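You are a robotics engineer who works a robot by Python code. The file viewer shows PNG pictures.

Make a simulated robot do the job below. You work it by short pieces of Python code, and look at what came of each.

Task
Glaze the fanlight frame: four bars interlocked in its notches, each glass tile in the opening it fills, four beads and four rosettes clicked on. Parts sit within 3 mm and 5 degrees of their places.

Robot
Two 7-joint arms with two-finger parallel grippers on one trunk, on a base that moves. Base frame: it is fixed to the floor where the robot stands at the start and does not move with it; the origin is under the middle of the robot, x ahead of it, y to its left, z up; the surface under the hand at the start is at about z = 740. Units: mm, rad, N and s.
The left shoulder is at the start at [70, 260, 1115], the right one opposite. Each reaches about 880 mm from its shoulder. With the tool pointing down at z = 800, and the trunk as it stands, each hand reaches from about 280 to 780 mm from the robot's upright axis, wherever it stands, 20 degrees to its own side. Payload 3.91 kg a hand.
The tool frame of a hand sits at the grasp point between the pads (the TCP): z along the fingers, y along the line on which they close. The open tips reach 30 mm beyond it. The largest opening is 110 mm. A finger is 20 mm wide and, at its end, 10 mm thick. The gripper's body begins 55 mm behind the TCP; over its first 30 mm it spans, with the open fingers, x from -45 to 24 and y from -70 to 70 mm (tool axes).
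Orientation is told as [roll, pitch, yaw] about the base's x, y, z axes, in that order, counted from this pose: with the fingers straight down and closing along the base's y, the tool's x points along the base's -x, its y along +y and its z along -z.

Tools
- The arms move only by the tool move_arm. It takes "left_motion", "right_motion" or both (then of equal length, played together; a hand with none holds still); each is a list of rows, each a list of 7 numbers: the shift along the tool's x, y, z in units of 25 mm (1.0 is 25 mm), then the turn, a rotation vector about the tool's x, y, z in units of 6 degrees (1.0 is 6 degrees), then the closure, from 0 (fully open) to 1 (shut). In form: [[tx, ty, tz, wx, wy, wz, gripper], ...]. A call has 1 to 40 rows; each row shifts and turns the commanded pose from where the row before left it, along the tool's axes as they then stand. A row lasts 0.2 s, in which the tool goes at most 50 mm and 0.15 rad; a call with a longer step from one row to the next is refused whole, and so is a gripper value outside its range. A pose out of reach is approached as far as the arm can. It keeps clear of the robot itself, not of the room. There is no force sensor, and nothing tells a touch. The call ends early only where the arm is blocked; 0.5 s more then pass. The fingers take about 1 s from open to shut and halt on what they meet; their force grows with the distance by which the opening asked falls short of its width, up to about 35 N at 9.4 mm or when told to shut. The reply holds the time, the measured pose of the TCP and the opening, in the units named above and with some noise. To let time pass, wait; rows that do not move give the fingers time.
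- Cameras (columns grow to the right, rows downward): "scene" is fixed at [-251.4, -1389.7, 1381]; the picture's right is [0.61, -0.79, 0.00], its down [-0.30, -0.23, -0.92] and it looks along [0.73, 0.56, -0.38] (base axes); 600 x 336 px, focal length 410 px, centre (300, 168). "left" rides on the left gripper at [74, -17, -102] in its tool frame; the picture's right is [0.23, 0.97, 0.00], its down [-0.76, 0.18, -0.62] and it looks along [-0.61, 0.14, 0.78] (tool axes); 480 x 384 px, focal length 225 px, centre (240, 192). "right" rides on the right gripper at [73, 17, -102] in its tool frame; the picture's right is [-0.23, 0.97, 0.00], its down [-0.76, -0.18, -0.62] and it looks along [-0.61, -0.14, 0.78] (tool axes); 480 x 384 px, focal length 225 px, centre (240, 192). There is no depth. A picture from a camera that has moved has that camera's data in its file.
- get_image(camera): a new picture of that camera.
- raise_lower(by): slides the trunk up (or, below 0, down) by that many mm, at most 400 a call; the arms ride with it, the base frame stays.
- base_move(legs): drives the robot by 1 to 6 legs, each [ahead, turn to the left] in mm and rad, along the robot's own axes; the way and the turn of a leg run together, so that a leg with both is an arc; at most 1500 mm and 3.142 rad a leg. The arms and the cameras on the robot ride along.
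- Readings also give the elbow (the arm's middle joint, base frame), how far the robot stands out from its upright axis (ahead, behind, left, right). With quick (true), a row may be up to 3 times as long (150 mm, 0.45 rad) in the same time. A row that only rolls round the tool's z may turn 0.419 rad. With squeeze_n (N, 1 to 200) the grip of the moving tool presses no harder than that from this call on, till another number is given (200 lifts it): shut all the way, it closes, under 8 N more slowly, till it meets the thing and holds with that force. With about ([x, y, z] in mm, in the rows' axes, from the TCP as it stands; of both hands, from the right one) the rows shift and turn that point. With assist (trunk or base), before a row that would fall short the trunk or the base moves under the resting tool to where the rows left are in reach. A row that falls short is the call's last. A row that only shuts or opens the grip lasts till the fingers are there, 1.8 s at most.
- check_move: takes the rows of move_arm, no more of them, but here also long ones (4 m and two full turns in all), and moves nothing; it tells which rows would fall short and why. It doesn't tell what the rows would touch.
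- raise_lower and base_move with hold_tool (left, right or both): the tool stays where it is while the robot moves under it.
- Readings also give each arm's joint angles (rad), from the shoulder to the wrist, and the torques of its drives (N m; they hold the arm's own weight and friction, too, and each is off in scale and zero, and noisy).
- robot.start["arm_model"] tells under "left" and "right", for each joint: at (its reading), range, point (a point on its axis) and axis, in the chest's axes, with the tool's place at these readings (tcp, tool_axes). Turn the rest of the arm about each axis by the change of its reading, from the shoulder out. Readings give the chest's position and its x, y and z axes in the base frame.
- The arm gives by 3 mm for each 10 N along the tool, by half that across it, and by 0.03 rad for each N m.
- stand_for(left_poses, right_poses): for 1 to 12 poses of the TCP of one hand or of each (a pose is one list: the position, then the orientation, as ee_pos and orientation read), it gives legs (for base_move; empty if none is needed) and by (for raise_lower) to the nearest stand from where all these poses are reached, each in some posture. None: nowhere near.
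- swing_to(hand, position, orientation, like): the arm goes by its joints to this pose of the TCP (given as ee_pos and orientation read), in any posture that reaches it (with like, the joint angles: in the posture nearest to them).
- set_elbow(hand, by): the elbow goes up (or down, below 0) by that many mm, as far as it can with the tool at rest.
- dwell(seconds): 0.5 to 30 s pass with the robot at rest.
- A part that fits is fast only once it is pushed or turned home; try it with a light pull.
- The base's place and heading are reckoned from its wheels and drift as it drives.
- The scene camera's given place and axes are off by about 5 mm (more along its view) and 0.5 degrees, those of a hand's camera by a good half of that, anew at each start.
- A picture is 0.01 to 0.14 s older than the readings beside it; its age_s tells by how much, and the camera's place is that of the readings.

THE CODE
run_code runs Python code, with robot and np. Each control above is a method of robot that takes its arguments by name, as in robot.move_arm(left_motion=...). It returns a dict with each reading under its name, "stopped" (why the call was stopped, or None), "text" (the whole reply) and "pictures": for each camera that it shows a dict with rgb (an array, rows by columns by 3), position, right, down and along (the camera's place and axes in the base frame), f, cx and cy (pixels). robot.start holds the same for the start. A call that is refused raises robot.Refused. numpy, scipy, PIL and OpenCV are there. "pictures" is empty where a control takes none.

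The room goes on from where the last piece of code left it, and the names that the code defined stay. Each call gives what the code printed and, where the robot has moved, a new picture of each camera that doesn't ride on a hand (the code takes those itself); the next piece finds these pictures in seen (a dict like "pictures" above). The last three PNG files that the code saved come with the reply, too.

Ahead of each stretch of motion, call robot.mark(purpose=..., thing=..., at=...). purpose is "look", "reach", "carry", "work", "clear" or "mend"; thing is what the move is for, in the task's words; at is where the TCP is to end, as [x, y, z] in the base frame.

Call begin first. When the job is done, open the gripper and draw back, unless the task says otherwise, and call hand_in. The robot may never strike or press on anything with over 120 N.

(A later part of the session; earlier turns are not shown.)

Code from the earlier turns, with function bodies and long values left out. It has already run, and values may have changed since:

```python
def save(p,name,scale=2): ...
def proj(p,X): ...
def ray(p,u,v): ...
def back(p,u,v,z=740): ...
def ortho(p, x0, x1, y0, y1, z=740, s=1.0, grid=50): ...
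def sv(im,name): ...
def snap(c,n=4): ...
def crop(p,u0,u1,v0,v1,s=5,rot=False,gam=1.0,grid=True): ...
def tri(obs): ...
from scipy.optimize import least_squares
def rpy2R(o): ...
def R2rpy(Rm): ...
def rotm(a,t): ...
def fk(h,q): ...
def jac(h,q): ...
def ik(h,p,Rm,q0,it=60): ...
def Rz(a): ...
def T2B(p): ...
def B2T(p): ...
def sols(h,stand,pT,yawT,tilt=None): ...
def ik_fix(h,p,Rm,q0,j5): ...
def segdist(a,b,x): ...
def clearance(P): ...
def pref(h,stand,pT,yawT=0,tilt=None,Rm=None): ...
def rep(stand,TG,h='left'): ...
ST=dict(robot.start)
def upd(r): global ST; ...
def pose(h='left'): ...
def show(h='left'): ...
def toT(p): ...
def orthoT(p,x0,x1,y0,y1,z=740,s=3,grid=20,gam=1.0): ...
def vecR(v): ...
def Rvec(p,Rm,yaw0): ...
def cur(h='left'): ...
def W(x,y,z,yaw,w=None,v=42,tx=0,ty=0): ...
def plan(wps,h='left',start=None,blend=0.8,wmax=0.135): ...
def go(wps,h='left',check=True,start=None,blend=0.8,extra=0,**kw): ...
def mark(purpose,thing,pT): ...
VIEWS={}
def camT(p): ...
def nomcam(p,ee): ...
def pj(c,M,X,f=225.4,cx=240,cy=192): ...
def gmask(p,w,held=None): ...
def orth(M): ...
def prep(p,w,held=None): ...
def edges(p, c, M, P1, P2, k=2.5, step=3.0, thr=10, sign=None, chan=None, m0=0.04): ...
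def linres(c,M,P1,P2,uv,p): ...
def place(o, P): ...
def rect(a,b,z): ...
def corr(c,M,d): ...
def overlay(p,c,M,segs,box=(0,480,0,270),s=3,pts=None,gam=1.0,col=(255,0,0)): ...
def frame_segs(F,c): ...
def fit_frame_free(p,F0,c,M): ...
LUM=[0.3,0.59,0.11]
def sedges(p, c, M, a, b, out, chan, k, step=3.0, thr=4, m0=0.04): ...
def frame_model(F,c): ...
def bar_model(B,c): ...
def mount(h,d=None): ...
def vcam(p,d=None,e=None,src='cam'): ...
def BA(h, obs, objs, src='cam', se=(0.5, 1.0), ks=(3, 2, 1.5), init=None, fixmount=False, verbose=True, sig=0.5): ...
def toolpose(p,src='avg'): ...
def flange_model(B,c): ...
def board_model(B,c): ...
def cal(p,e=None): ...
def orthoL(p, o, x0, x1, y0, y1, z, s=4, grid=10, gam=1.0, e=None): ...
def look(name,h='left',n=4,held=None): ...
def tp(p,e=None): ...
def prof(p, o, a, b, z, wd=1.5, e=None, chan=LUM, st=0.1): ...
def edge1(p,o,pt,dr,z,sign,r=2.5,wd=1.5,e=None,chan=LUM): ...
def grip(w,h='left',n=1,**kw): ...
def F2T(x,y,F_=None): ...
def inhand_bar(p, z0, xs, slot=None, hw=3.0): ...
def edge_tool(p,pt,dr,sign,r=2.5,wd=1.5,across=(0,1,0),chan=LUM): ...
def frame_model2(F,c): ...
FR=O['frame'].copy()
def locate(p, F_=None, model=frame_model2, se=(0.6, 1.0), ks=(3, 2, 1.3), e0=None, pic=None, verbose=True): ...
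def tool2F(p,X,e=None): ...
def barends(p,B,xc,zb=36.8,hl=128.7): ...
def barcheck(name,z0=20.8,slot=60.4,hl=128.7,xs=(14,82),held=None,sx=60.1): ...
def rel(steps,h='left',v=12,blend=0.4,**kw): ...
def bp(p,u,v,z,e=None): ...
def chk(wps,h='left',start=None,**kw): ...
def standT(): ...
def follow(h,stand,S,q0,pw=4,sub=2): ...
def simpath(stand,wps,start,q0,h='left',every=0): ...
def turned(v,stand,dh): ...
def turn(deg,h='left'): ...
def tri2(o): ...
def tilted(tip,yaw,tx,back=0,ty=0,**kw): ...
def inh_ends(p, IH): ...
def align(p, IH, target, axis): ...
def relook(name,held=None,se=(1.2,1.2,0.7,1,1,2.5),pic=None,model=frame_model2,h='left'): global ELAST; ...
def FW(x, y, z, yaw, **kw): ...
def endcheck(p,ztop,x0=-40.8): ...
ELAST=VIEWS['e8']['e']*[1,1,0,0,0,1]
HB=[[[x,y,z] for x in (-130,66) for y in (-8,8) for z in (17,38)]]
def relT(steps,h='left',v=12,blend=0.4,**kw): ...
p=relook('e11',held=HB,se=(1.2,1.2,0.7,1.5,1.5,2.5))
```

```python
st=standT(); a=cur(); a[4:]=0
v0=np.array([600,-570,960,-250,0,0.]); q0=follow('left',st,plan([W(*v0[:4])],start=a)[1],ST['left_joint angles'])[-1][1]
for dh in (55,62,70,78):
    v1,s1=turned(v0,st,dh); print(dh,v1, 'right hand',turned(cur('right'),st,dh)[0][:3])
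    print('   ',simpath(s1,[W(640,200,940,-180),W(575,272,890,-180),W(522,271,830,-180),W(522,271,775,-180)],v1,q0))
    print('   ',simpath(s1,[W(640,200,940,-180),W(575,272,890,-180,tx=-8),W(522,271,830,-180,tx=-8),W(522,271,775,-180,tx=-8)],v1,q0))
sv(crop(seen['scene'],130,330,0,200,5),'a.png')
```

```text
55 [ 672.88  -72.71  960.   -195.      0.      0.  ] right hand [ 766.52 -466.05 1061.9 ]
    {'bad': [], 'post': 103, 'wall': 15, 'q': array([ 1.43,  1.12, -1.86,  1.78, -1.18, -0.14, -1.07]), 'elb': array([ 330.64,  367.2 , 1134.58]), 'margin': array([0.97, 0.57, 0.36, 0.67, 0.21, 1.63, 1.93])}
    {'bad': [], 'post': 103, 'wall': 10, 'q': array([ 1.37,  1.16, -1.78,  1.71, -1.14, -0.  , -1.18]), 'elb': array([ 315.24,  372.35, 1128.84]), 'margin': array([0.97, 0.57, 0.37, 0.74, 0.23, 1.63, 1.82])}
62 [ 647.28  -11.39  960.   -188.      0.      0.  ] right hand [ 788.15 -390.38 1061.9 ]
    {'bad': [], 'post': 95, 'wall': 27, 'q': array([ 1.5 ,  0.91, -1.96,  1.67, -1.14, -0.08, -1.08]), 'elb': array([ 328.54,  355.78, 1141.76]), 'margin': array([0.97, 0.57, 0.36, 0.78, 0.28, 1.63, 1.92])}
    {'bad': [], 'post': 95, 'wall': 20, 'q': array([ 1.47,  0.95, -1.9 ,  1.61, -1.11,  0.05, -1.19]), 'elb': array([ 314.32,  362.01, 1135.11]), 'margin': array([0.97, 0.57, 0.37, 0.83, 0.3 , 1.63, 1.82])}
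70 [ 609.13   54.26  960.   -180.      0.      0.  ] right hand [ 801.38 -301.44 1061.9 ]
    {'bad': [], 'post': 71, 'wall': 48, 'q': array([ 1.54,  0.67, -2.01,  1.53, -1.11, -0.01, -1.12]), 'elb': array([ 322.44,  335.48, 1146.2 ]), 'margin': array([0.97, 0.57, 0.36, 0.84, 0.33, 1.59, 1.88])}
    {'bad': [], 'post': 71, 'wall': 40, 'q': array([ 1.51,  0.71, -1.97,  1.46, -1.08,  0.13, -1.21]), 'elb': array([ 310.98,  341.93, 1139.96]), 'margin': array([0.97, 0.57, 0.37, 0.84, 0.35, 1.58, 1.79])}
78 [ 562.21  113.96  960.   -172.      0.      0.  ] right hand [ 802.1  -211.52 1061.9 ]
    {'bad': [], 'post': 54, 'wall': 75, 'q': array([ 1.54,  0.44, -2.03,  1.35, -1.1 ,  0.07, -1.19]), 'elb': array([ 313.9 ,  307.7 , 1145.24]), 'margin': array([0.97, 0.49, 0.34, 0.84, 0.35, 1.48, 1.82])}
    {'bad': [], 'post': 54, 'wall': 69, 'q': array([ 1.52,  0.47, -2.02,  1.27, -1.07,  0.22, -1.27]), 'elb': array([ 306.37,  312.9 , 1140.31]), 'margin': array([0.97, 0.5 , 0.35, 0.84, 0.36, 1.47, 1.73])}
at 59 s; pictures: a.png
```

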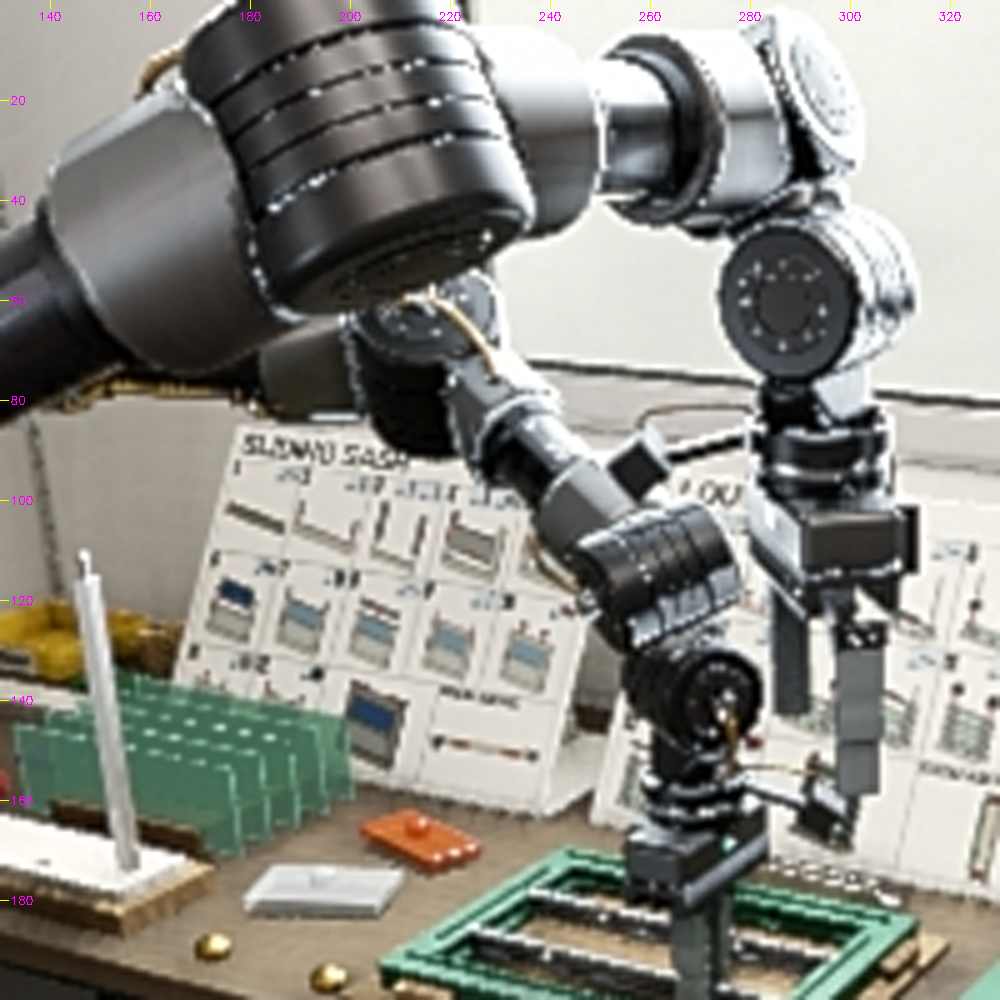

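```python
a=cur(); a[4:]=0
mark('clear','second long bar',[640,-610,960])
grip(24)
go([W(a[0],a[1],830,a[3],v=25),W(640,-610,960,-250,w=20)],start=a)
mark('reach','first short bar',[522,271,775])
turn(70)
wps=[W(640,210,945,-180),W(592,272,885,-180)]
print(simpath(standT(),wps,cur(),ST['left_joint angles']))
go(wps)
p=look('d1'); sv(crop(p,0,480,0,270,3,rot=True,gam=0.8),'a.png')
sv(orthoT(cal(p),420,680,180,380,z=754,s=5,gam=0.8,grid=10),'b.png')
```

```text
left t 59.9 T [ 536.3  -669.62  783.5 ] rpyT [0.17, 0.0, 90.31] w 24.1 q [1.571, -0.195, -2.162, 1.061, -1.038, 0.279, -0.99] elbT [ 577.67 -454.46 1152.7 ] chest z 1169.3
rows 8 err [-2.12, 0.26, -0.4, 0.02, 0.21, 0.26]
left t 62.2 T [ 637.88 -609.74  959.6 ] rpyT [0.17, -0.29, 110.02] w 20.3 q [1.911, 0.113, -2.056, 1.358, -1.208, 0.428, -0.74] elbT [ 658.72 -376.14 1284.  ] chest z 1169.2
turned 68.75 stand [ 160.1 -250.7] 21.96
left t 65.7 T [670.03  66.15 959.8 ] rpyT [0.0, -0.29, 178.67] w 20.3 q [1.911, 0.115, -2.054, 1.358, -1.208, 0.428, -0.74] elbT [ 458.17  166.43 1281.9 ] chest z 1169.2
{'bad': [], 'post': 117, 'wall': 83, 'q': array([ 1.81,  0.55, -2.16,  1.42, -1.14,  0.27, -1.09]), 'elb': array([ 369.43,  302.22, 1233.89]), 'margin': array([1.  , 0.5 , 0.36, 1.1 , 0.32, 1.52, 1.92])}
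rows 8 err [-0.31, -0.54, -1.4, -0.35, -0.06, 0.17]
left t 67.9 T [591.69 271.46 883.6 ] rpyT [0.06, -0.17, 179.65] w 20.3 q [1.812, 0.543, -2.169, 1.417, -1.136, 0.276, -1.086] elbT [ 369.7   302.52 1235.7 ] chest z 1171.3
at 68 s; pictures: scene, a.png, b.png
```

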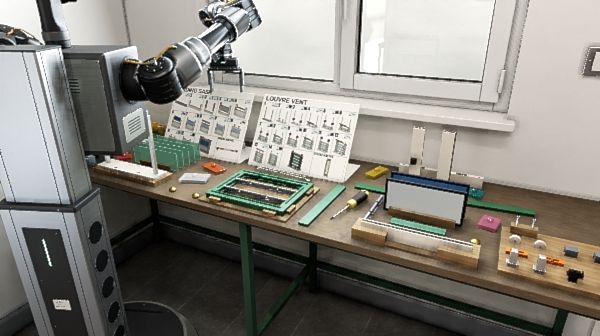

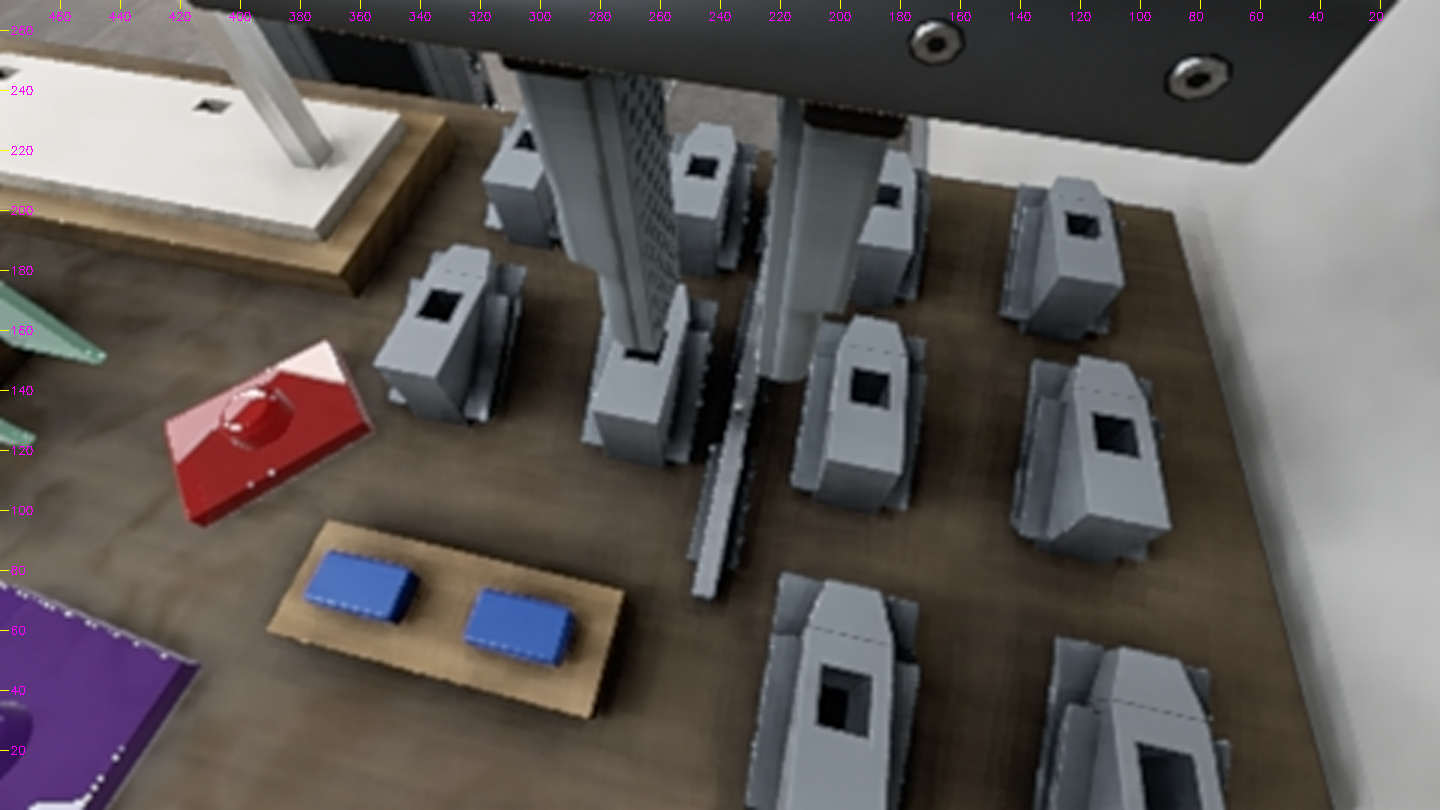

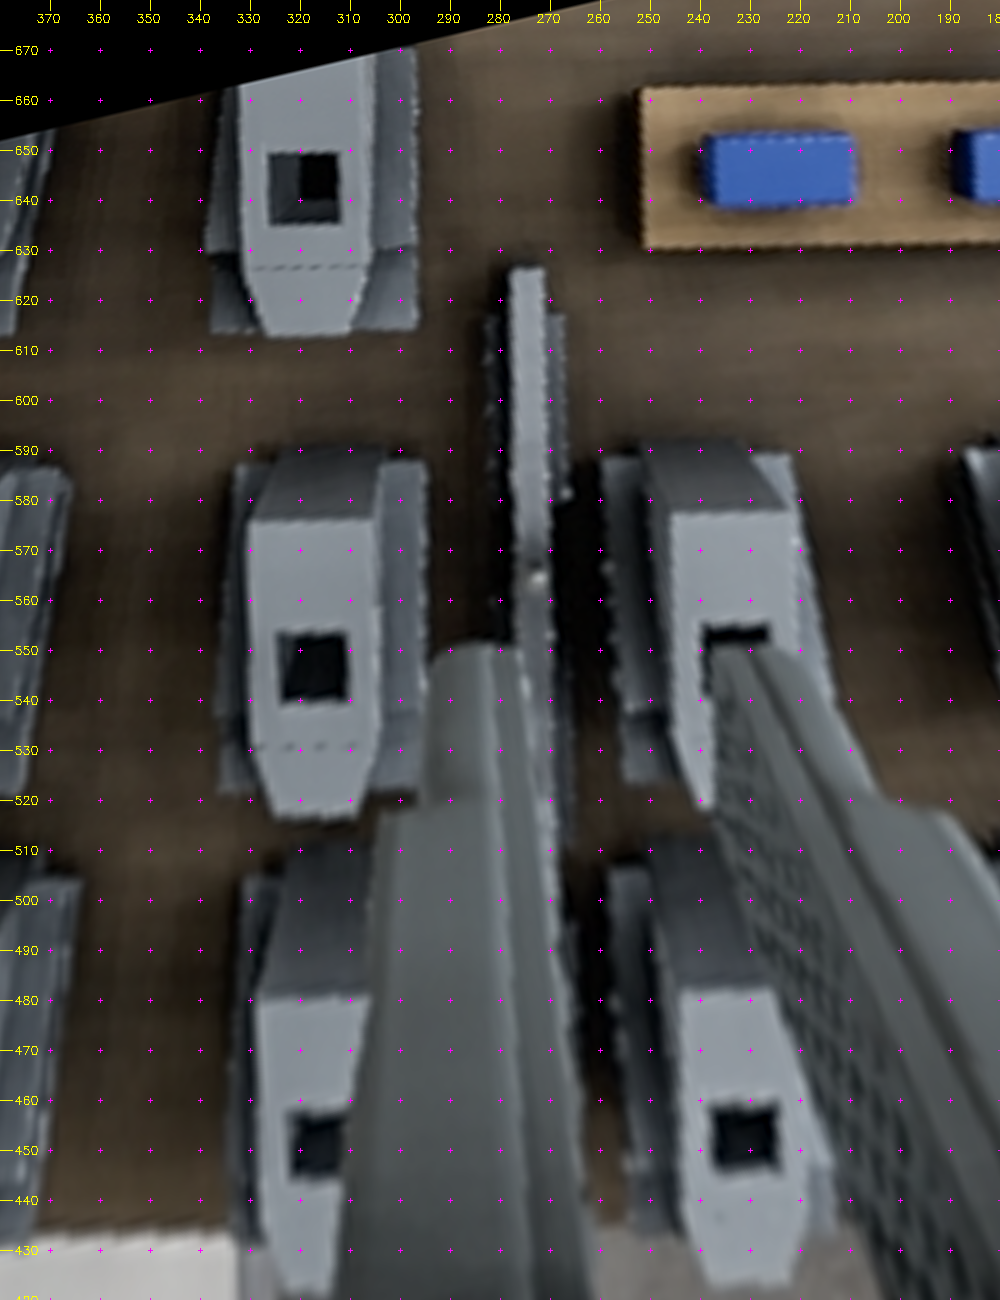

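```python
p=VIEWS['d1']; p['se']=(0.01,0.01)
d_,E_,O_,MS=BA('left',{'d1':['D']},{'D':(bar_model,[534.6,272.5,1.3,754.1,91.9,3],[3,3,1,0.01,0.01,0.5])},'avg',fixmount=True,verbose=2,ks=(2,1.5)); BD=O_['D']
g=place(BD,[-15.5,0.7,0]); yawD=-180+BD[2]+0.43
go([W(g[0],g[1],812,yawD,w=14,v=30)],start=tp(p))
p=look('d2'); print(tp(p)); sv(crop(p,100,400,0,260,4,rot=True,gam=0.7),'a.png')
sv(orthoT(cal(p),460,610,220,330,z=754,s=9,gam=0.7,grid=10),'b.png')
```

```text
d1 [ 0. -0. -0. -0. -0.  0.]
   D [534.33 272.83   1.18 754.1   91.9    3.35] +- [0.29 0.37 0.34 0.01 0.01 0.11]
       d1 D 0 21 0.01 0.14
       d1 D 1 2 -0.0 0.01
       d1 D 2 19 -0.03 0.23
rows 6 err [3.18, 1.05, 0.4, 0.44, -0.16, -0.29]
left t 69.7 T [522.   274.25 812.4 ] rpyT [0.17, 0.29, -177.95] w 14.3 q [1.698, 0.707, -2.173, 1.642, -1.04, 0.061, -0.995] elbT [ 323.61  340.84 1190.5 ] chest z 1171.3
[ 522.15  274.17  812.09 -177.87   -0.13   -0.29]
at 70 s; pictures: scene, a.png, b.png
```

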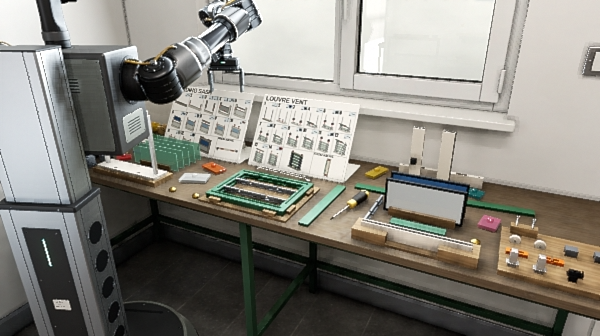

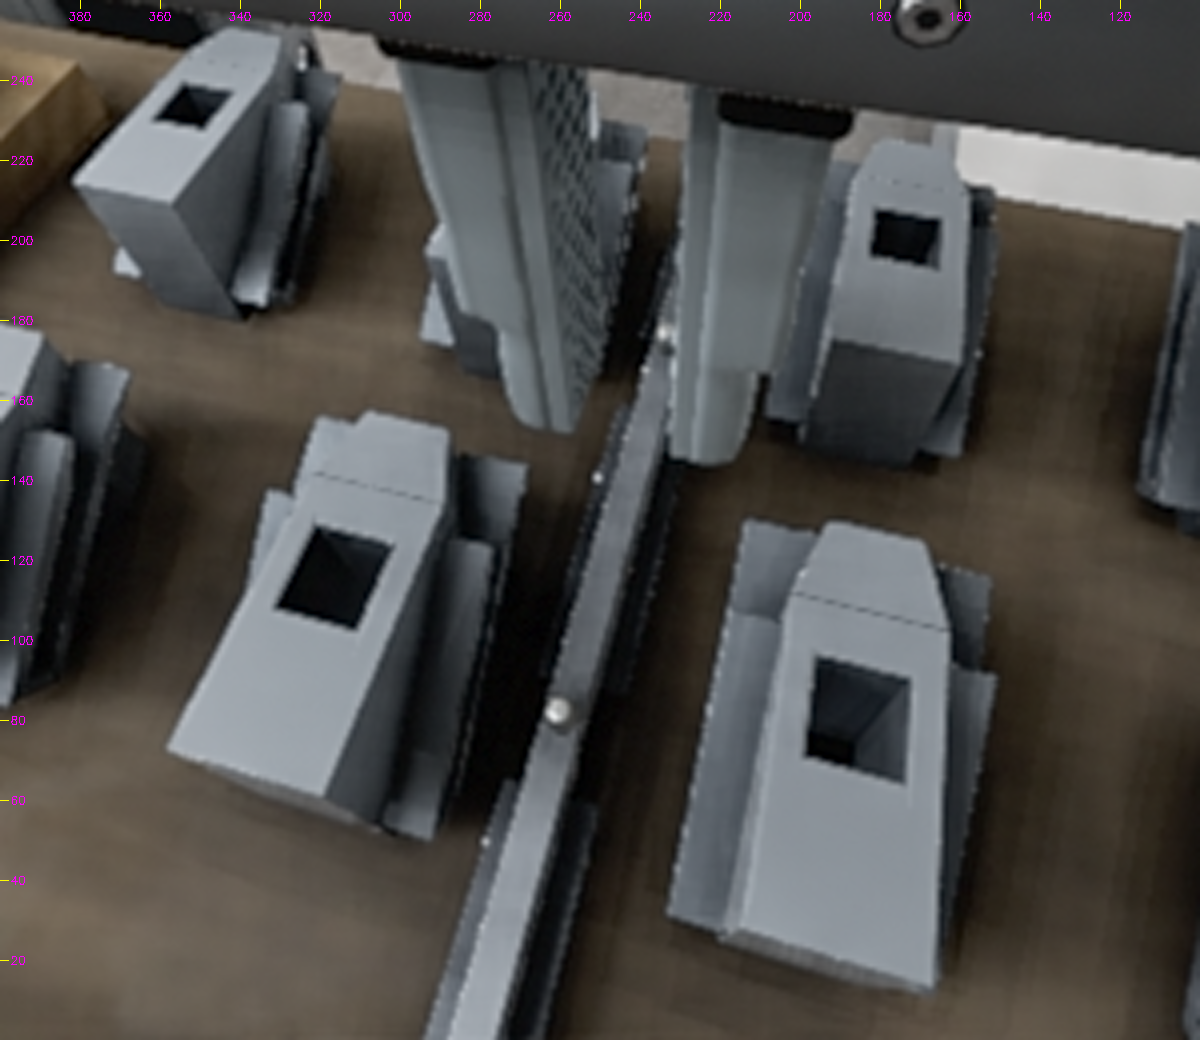

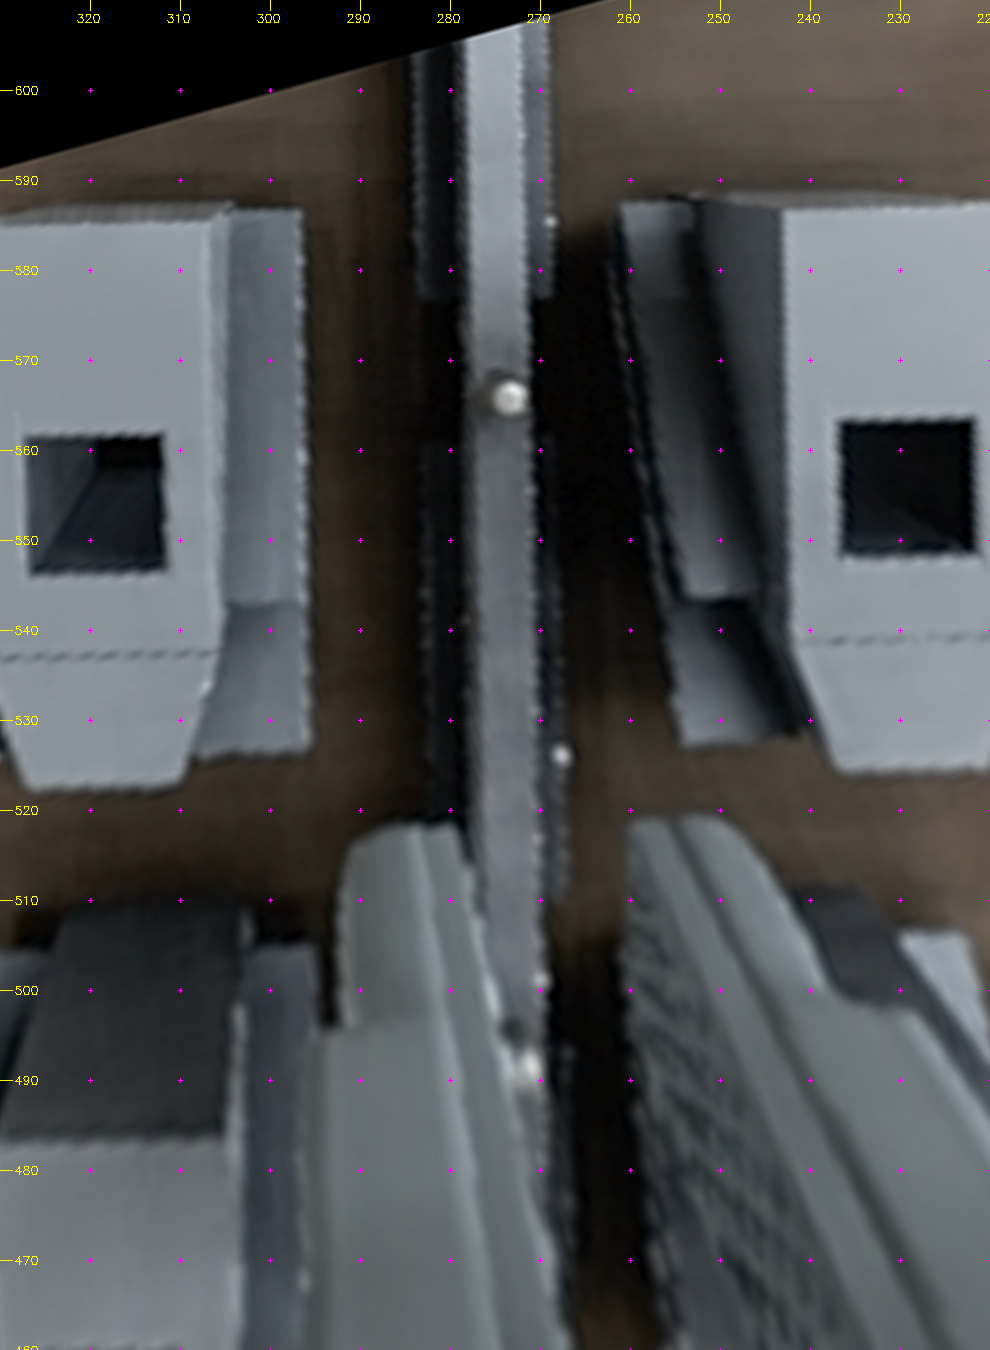

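```python
p=VIEWS['d2']; p['se']=(0.01,0.01)
d_,E_,O_,MS=BA('left',{'d2':['D']},{'D':(bar_model,[534.6,273.8,1.2,754.1,91.9,3],[0.01,3,1,0.01,0.01,0.5])},'avg',fixmount=True,verbose=2,ks=(2,1.5)); BD=O_['D']
g=place(BD,[-16,0.3,0]); yawD=-180+BD[2]+0.43; a=tp(p)
go([W(g[0]+0.5,g[1],800,yawD+0.1,v=14),W(g[0]+0.5,g[1],774.8,yawD+0.1,v=12)],start=a,blend=0.5)
grip(0)
p=look('d3'); print(tp(p)); sv(crop(p,190,330,0,200,6,rot=True,gam=0.7),'a.png')
for z0 in (20,21): print(z0,inhand_bar(p,z0,(14,82)))
```

```text
d2 [-0.  0. -0.  0. -0. -0.]
   D [534.6  273.6    1.33 754.1   91.9    3.09] +- [0.01 0.12 0.15 0.01 0.01 0.07]
       d2 D 0 59 0.0 0.2
       d2 D 2 47 -0.01 0.42
rows 4 err [-0.6, -0.55, -1.1, -0.26, 0.34, 0.18]
left t 70.9 T [518.5  272.98 773.7 ] rpyT [-0.34, -0.17, -178.4] w 14.3 q [1.618, 0.688, -2.183, 1.595, -0.991, 0.019, -1.023] elbT [ 330.22  337.56 1170.3 ] chest z 1171.3
left t 71.5 T [518.81 273.02 773.6 ] rpyT [-0.34, -0.06, -178.4] w 5.6 q [1.618, 0.688, -2.183, 1.593, -0.991, 0.019, -1.023] elbT [ 330.22  337.56 1170.3 ] chest z 1171.3
[ 518.63  273.42  774.19 -178.38    0.33   -0.  ]
20 (array([ 0.3 , -0.21,  3.  ]), np.float64(0.21302308529109268), [68, 71])
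21 (array([ 0.45, -0.2 ,  3.02]), np.float64(0.20210270463432922), [68, 70])
at 72 s; pictures: scene, a.png
```

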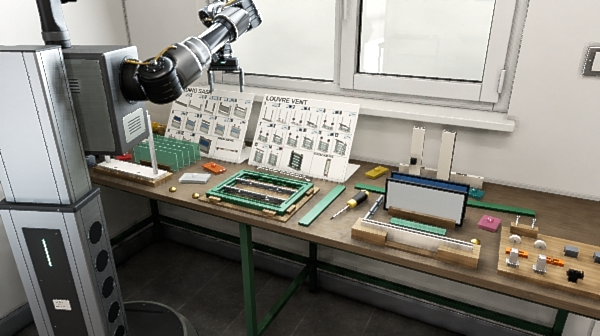

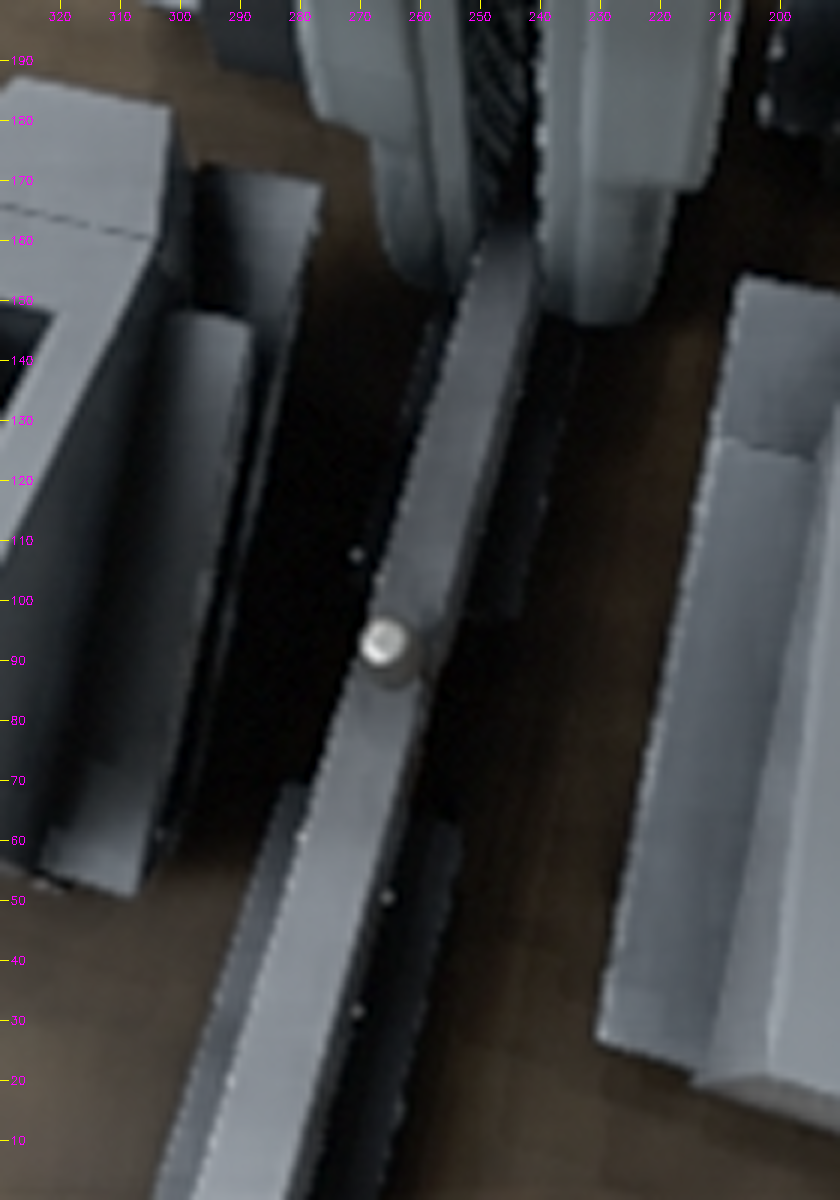

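```python
a=tp(VIEWS['d3']); a[4:]=0
tgt=FW(-16,60.4,838,-180+0.78+0.3,v=30)
mark('carry','first short bar',np.r_[tgt['v6'][:2],787])
wps=[W(a[0],a[1],825,a[3],v=22),W(645,225,940,-165),W(655,60,975,-112)]
print(simpath(standT(),wps,a,ST['left_joint angles']))
go(wps,start=a)
turn(-69.5)
go([FW(-16,60.4,880,-179),tgt])
HB=[[[x,y,z] for x in (-80,110) for y in (-8,8) for z in (15,37)]]
p=look('d4',held=HB); print(tp(p))
locate(p,se=(5,5,0.6,1,1,8),ks=(8,5,3,2,1.3),pic='a.png')
sv(crop(p,220,320,0,170,7,rot=True),'b.png')
```

```text
{'bad': [], 'post': 113, 'wall': 40, 'q': array([ 2.  ,  0.12, -2.14,  1.48, -1.09,  0.47,  0.58]), 'elb': array([ 446.25,  166.1 , 1315.04]), 'margin': array([0.96, 0.52, 0.35, 0.88, 0.32, 1.53, 1.92])}
rows 16 err [-1.25, -2.48, -2.4, -0.29, -0.01, 0.13]
left t 75.2 T [653.75  57.52 972.6 ] rpyT [-0.11, -0.06, -112.29] w 5.5 q [1.937, 0.145, -2.014, 1.457, -1.227, 0.407, 0.529] elbT [ 450.29  174.84 1293.5 ] chest z 1169.9
turned -68.7 stand [ 160.4 -250.2] -46.85
left t 78.7 T [ 624.22 -600.74  973.6 ] rpyT [0.0, -0.06, 178.56] w 5.5 q [1.939, 0.145, -2.014, 1.454, -1.229, 0.407, 0.525] elbT [ 661.29 -365.74 1290.9 ] chest z 1169.9
rows 7 err [-0.01, 0.55, -0.1, -0.04, 0.06, -0.17]
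left t 80.6 T [ 559.8  -544.71  837.9 ] rpyT [-0.06, 0.17, -179.04] w 5.4 q [1.696, 0.173, -2.032, 1.751, -1.122, 0.045, 0.826] elbT [ 682.44 -375.03 1208.2 ] chest z 1172.7
[ 559.61 -544.52  838.43 -179.08    0.09   -0.17]
locate e [-1.81 -3.65  0.18  1.49  0.03 -5.31] sd [0.14 0.11 0.1  0.71 0.8  0.81] n 298 med|r| 0.13
at 81 s; pictures: scene, a.png, b.png
```

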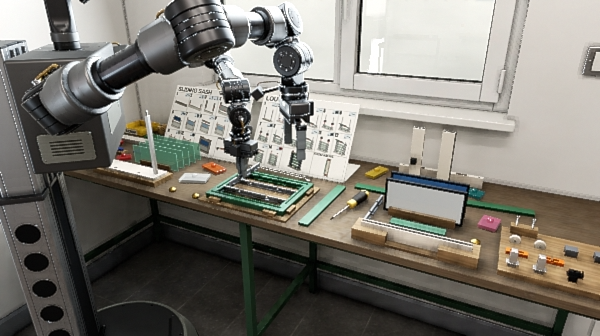

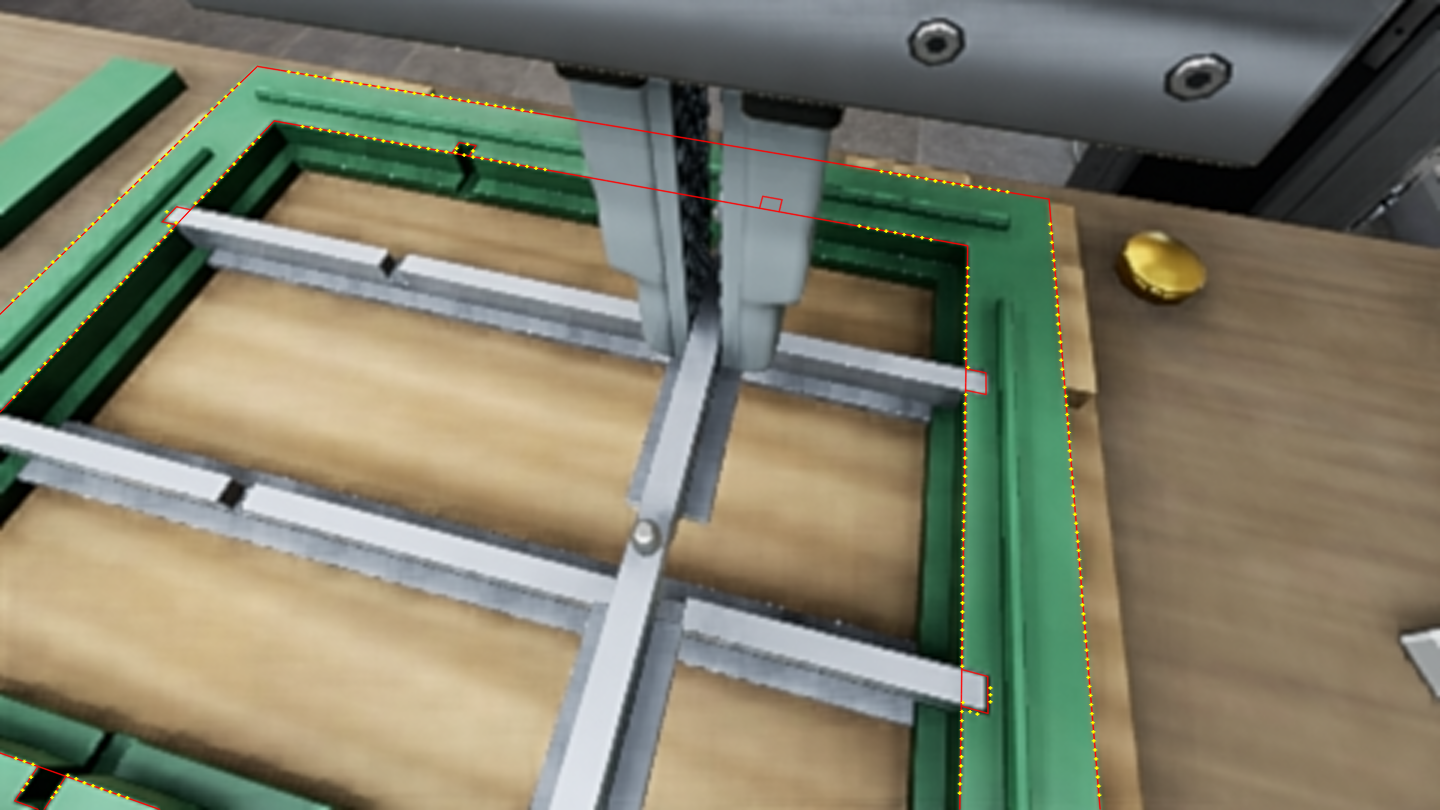

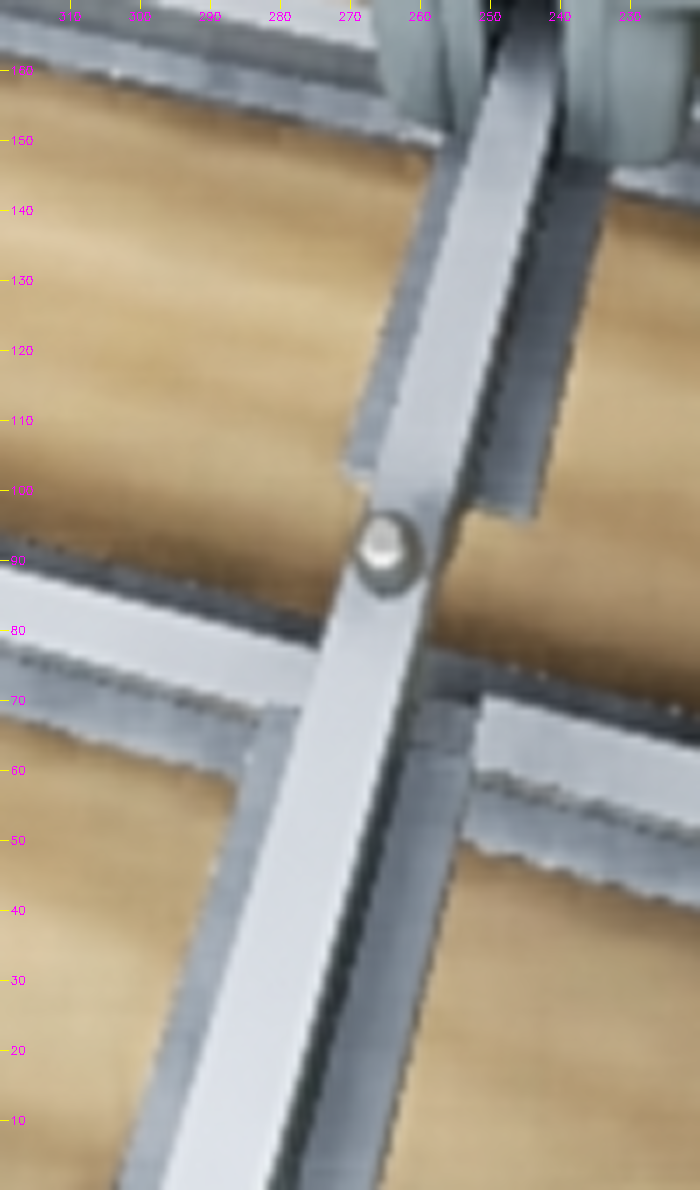

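```python
p=VIEWS['d4']
for x in (-40,32):
    print('bar',x,'left end',round(edge1(p,FR,(x,128.7),(0,1),766.7,-1,e=p['e'],r=1.5),2),'right slot',np.array([edge1(p,FR,(x,y),(0,1),766.7,sg,e=p['e'],r=2) for y,sg in [(-52.9,-1),(-45.9,1)]]),
      'sides',np.array([edge1(p,FR,(x+s*3,100),(1,0),766.7,-s,e=p['e'],r=1.5,wd=5) for s in (-1,1)]))
q=VIEWS['e11']
for x in (-40,32): print('e11',x,round(edge1(q,FR,(x,-128.7),(0,1),766.7,1,e=q['e'],r=1.5),2),np.array([edge1(q,FR,(x,y),(0,1),766.7,sg,e=q['e'],r=2) for y,sg in [(-52.9,-1),(-45.9,1)]]))
def inhand_bar2(p,z0,spans,hw=3.0,chan=LUM,sgn=1):
    c,M=mount(p['hand']); q=dict(p); q['mask']=np.zeros((384,480),np.uint8); B=np.array([0.3,-0.3,hw])
    def sg(B): return [([xs[0],B[0]+s*B[2]+xs[0]*np.deg2rad(B[1]),z0],[xs[1],B[0]+s*B[2]+xs[1]*np.deg2rad(B[1]),z0],[0,s*sgn,0]) for s in (-1,1) for xs in spans]
    for k in (2,1.2):
        U=[sedges(q,c,M,a,b,n,chan,k,step=2) for a,b,n in sg(B)]
        s=least_squares(lambda B:np.concatenate([linres(c,M,a,b,u,q) for (a,b,n),u in zip(sg(B),U)]),B,loss='soft_l1',f_scale=0.15); B=s.x
    return B,round(float(np.std(s.fun)),2),[len(u) for u in U]
print(inhand_bar2(p,20.1,[(14,42),(54,82)]))
for zf in (30,31,32): print(zf,inhand_bar2(p,zf,[(14,38),(66,84)],7.7,[-1,0,1]),[round(edge_tool(p,(40,y,zf),(1,0,0),-1,wd=0.8,chan=[-1,0,1]),2) for y in (-5.8,6.6)],[round(edge_tool(VIEWS['d3'],(56,y,zf),(1,0,0),1,wd=0.8),2) for y in (-5.8,6.6)])
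c,M=mount('left')
def bpt(u,v,z,h='left'):
    c,M=mount(h); r=M@[(u-240)/225.4,(v-192)/225.4,1]; return c+r*(z-c[2])/r[2]
print('pin base',bpt(264.3,90.8,20.1),'top',[bpt(265.7,92.8,z) for z in (17,15,13)])
```

```text
bar -40 left end 129.36 right slot [-51.79 -45.51] sides [-42.99 -36.72]
bar 32 left end 128.39 right slot [-52.9  -47.16] sides [28.53 34.73]
e11 -40 -128.22 [-51.42 -45.06]
e11 32 -129.81 [-52.14 -45.84]
(array([ 0.09, -0.33,  2.98]), 0.09, [23, 35, 23, 36])
30 (array([-0.18, -0.34,  7.84]), 0.1, [18, 17, 18, 23]) [40.66, 40.72] [56.66, 57.0]
31 (array([-0.05, -0.33,  7.9 ]), 0.1, [18, 17, 18, 22]) [40.41, 40.51] [56.55, 56.84]
32 (array([ 0.09, -0.33,  7.96]), 0.09, [18, 17, 18, 22]) [40.16, 40.29] [56.42, 56.66]
pin base [47.48  0.07 20.1 ] top [array([47.46,  0.5 , 17.  ]), array([47.91,  0.17, 15.  ]), array([48.37, -0.17, 13.  ])]
at 81 s; pictures: none, as the robot has not moved
```

```python
IH=[16.3,0.1,-0.33,36.1,91.9]; TGT=(-0.1,60.6)
def hover(p,IH,TGT,axis,zb,h='left',v=12):
    dl,E_=align(p,IH,TGT,axis); t=tp(p,p['e']); print('align',dl,E_.round(2).tolist()); dz=zb-E_[1,2]
    rel([(dl[0],dl[1],dz*0.6,dl[2],-t[4],-t[5]),(dl[0],dl[1],dz,dl[2],-t[4],-t[5])],h=h,v=v,extra=1)
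def status(name,IH,TGT,axis,se=(1.2,1.2,0.7,1.5,1.5,2.5),h='left',model=frame_model2):
    global ELAST
    p=relook(name,HB,se=se,h=h,model=model); ELAST=p['e']*[1,1,0,0,0,1]; dl,E_=align(p,IH,TGT,axis); print(name,'need',dl,'ends',E_.round(2).tolist(),'tool',tp(p,p['e']),'w',ST[h+'_width']); return p,dl,E_
def frame_model3(F,c):   # long bars in: their notches are filled
    S=frame_model2(F,c); keep=S[:8]+S[8:14]+S[20:26]; return keep
ELAST=p['e']*[1,1,0,0,0,1]
mark('work','first short bar',np.r_[tgt['v6'][:2],787])
hover(VIEWS['d4'],IH,TGT,'x',768.5)
p,dl,E_=status('d5',IH,TGT,'x',model=frame_model3)
```

```text
align [ 0.98  1.16 -0.17] [[90.82, 59.75, 802.83], [-1.08, 59.48, 802.55], [-92.98, 59.21, 802.27]]
rows 5 err [0.4, -0.42, 0.05, 0.11, -0.0, 0.06]
left t 81.9 T [ 561.16 -543.95  803.9 ] rpyT [0.17, -0.23, -179.09] w 5.4 q [1.627, 0.173, -2.058, 1.707, -1.086, -0.007, 0.785] elbT [ 682.09 -373.64 1177.6 ] chest z 1172.7
locate e [-0.93 -3.07 -0.2   1.33  0.38 -5.16] sd [0.32 0.15 0.16 1.11 1.29 1.33] n 185 med|r| 0.13
d5 need [-0.5  -0.47 -0.2 ] ends [[92.3, 61.44, 767.31], [0.4, 61.12, 767.68], [-91.5, 60.81, 768.06]] tool [ 559.52 -546.4   803.85 -179.35   -0.01    0.23] w 5.4
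at 82 s; pictures: scene
```

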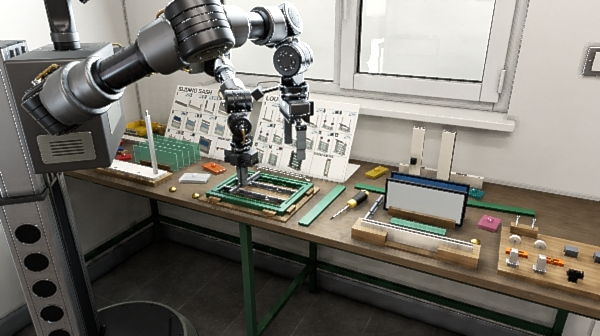

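```python
XB=[-39.85,31.65]
def longbar_edges(F):
    o=F[:3]; z=F[3]; Rm=Rz(np.deg2rad(o[2])); S=[]
    for x in XB:
        for s in (-1,1):
            for y0,y1 in [(-120,-56),(-43,54),(67,120)]:
                S.append((place(o,[x+s*3.05,y0,z]),place(o,[x+s*3.05,y1,z]),Rm@np.array([s,0,0.]),LUM))
    return S
def frame_model4(F,c): return frame_model3(F,c)+longbar_edges(F)
locate(VIEWS['d4'],se=(5,5,0.6,1,1,8),e0=VIEWS['d4']['e'],ks=(2,1.3),model=frame_model4)
p=VIEWS['d5']; locate(p,se=(3,3,0.7,1.2,1.2,8),e0=p['e'],ks=(2,1.3),model=frame_model4,pic='a.png'); dl,E_=align(p,IH,TGT,'x'); print(dl,E_)
```

```text
locate e [-1.92 -3.6   0.09  1.45 -0.96 -5.95] sd [0.07 0.1  0.08 0.64 0.7  0.38] n 554 med|r| 0.21
locate e [-1.13 -3.02 -0.29  1.11 -0.95 -7.58] sd [0.04 0.1  0.1  0.63 1.03 0.42] n 467 med|r| 0.18
[-0.35 -0.51 -0.06] [[ 92.15  61.23 767.37]
 [  0.25  61.13 767.62]
 [-91.65  61.03 767.87]]
at 82 s; pictures: a.png
```

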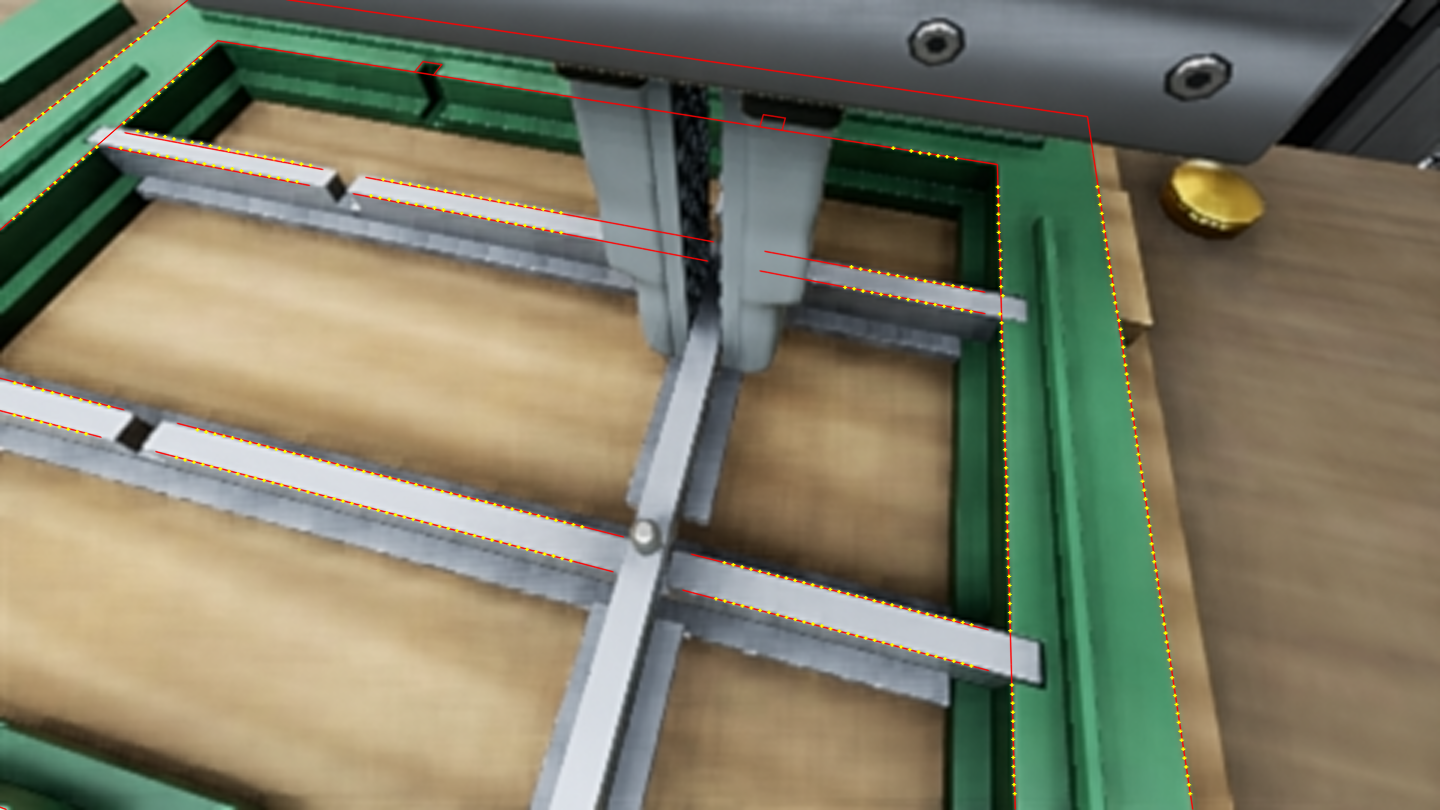

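```python
def frame_model4(F,c):   # long bars only near the crossings (they may lie a little askew)
    o=F[:3]; z=F[3]; Rm=Rz(np.deg2rad(o[2])); S=frame_model3(F,c)
    for x in XB:
        for s in (-1,1):
            for y0,y1 in SPANS: S.append((place(o,[x+s*3.05,y0,z]),place(o,[x+s*3.05,y1,z]),Rm@np.array([s,0,0.]),LUM))
    return S
SPANS=[(30,54),(67,100)]
ELAST=np.array([-1.1,-3.05,0,0,0,-5.3])
rel([(-0.25,-0.45,-0.4,-0.12),(-0.25,-0.45,-3.4,-0.12)],v=2.5,extra=1)
p,dl,E_=status('d6',IH,(-0.1,60.45),'x',model=frame_model4); print(inhand_bar2(p,20.1,[(14,42),(54,82)]))
```

```text
rows 4 err [-0.17, 0.94, 0.0, 0.12, -0.18, 0.34]
left t 82.7 T [ 560.75 -543.46  800.5 ] rpyT [0.17, -0.34, -179.09] w 5.4 q [1.62, 0.173, -2.061, 1.7, -1.082, -0.009, 0.78] elbT [ 682.85 -373.37 1174.2 ] chest z 1172.7
locate e [-0.86 -3.4   0.5   1.04 -0.03 -6.48] sd [0.05 0.12 0.13 0.83 1.25 0.93] n 243 med|r| 0.11
d6 need [-0.55 -0.37 -0.08] ends [[92.35, 60.97, 763.99], [0.45, 60.84, 764.49], [-91.45, 60.71, 764.98]] tool [ 559.63 -546.61  800.67 -179.47   -0.07    0.31] w 5.4
(array([ 0.09, -0.31,  2.98]), 0.07, [23, 35, 23, 36])
at 83 s; pictures: scene
```

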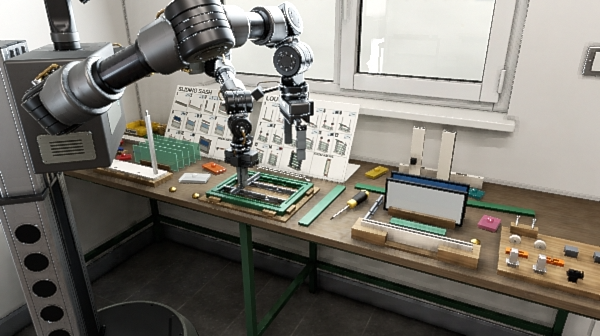

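```python
rel([(-0.3,0,-3,0,0,-0.15),(-0.3,0,-7.8,0,0,-0.15),(-0.3,-1.2,-8.3,0,0,-0.15)],v=3,extra=1)
p,dl,E_=status('d7',IH,(-0.1,60.45),'x',model=frame_model4); print(inhand_bar2(p,20.1,[(14,42),(54,82)]))
for x in (-40,32): print('left end',round(edge1(p,FR,(x,128.7),(0,1),766.7,-1,e=p['e'],r=1.5),2))
```

```text
rows 5 err [-1.89, 0.49, 2.5, -0.29, -0.06, 0.61]
left t 83.8 T [ 558.58 -544.17  794.7 ] rpyT [0.06, -0.46, -179.38] w 5.4 q [1.607, 0.166, -2.065, 1.682, -1.079, -0.01, 0.768] elbT [ 681.71 -372.96 1170.3 ] chest z 1172.0
locate e [ 0.19 -3.4  -0.63  0.18 -1.15 -5.82] sd [0.05 0.12 0.12 0.82 1.27 0.9 ] n 241 med|r| 0.16
d7 need [ 0.26 -0.1   0.12] ends [[91.54, 60.32, 758.33], [-0.36, 60.52, 758.9], [-92.26, 60.71, 759.46]] tool [ 558.85 -546.94  795.1  -179.68    0.01    0.35] w 5.4
(array([ 0.08, -0.3 ,  2.98]), 0.07, [23, 35, 23, 36])
left end 129.17
left end 128.39
at 84 s; pictures: scene
```

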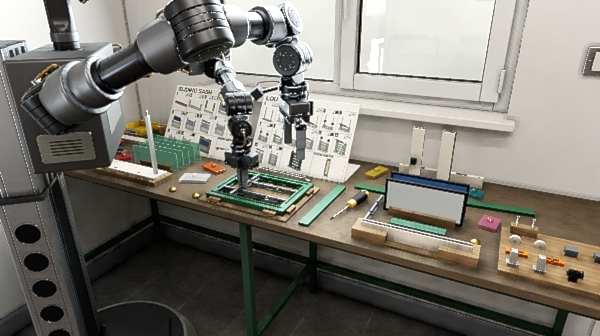

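```python
rel([(0.25,1.5,0,0.1)],v=0.6,extra=1)
p,dl,E_=status('d8',IH,(-0.1,60.45),'x',model=frame_model4); print(inhand_bar2(p,20.1,[(14,42),(54,82)]))
for x in (-40,32): print('left end',round(edge1(p,FR,(x,128.7),(0,1),766.7,-1,e=p['e'],r=1.5),2))
```

```text
rows 5 err [-0.21, -1.4, 0.0, -0.1, -0.18, 0.46]
left t 84.9 T [ 558.6  -544.07  794.7 ] rpyT [0.17, -0.46, -179.38] w 5.4 q [1.607, 0.168, -2.065, 1.688, -1.077, -0.014, 0.77] elbT [ 682.73 -374.57 1172.  ] chest z 1171.9
locate e [-0.17 -2.73  0.29 -0.04 -0.85 -5.57] sd [0.05 0.12 0.12 0.81 1.26 0.91] n 241 med|r| 0.16
d8 need [ 0.26 -0.09  0.12] ends [[91.54, 60.32, 758.28], [-0.36, 60.51, 758.87], [-92.26, 60.7, 759.46]] tool [ 558.86 -546.88  795.07 -179.67   -0.1     0.37] w 5.4
(array([ 0.08, -0.29,  2.98]), 0.07, [23, 35, 23, 36])
left end 129.14
left end 128.37
at 85 s; pictures: scene
```

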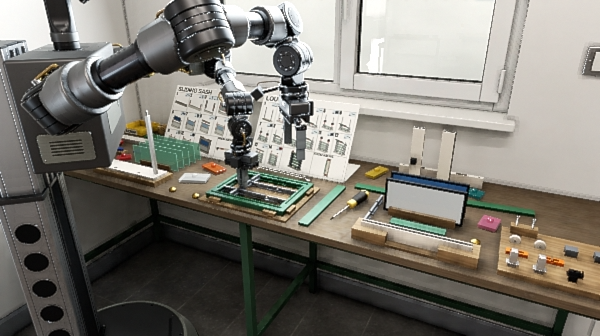

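```python
rel([(0.1,0.5,1.4,0.05)],v=0.8,extra=1)
p,dl,E_=status('d9',IH,(-0.1,60.45),'x',model=frame_model4); print(inhand_bar2(p,20.1,[(14,42),(54,82)]))
for x in (-40,32): print('left end',round(edge1(p,FR,(x,128.7),(0,1),766.7,-1,e=p['e'],r=1.5),2))
```

```text
rows 4 err [0.02, -0.42, -1.4, 0.01, -0.18, 0.51]
left t 85.8 T [ 558.71 -543.99  794.7 ] rpyT [0.17, -0.52, -179.32] w 5.4 q [1.607, 0.171, -2.063, 1.689, -1.077, -0.014, 0.77] elbT [ 682.73 -374.57 1172.  ] chest z 1171.8
locate e [-0.15 -2.84  0.36  0.27 -0.6  -5.72] sd [0.05 0.11 0.12 0.81 1.26 0.9 ] n 243 med|r| 0.13
d9 need [ 0.12 -0.06  0.09] ends [[91.67, 60.34, 758.19], [-0.23, 60.49, 758.92], [-92.12, 60.63, 759.64]] tool [ 559.04 -546.91  795.14 -179.64   -0.1     0.45] w 5.4
(array([ 0.09, -0.3 ,  2.99]), 0.07, [23, 35, 23, 36])
left end 129.12
left end 128.37
at 86 s; pictures: scene
```

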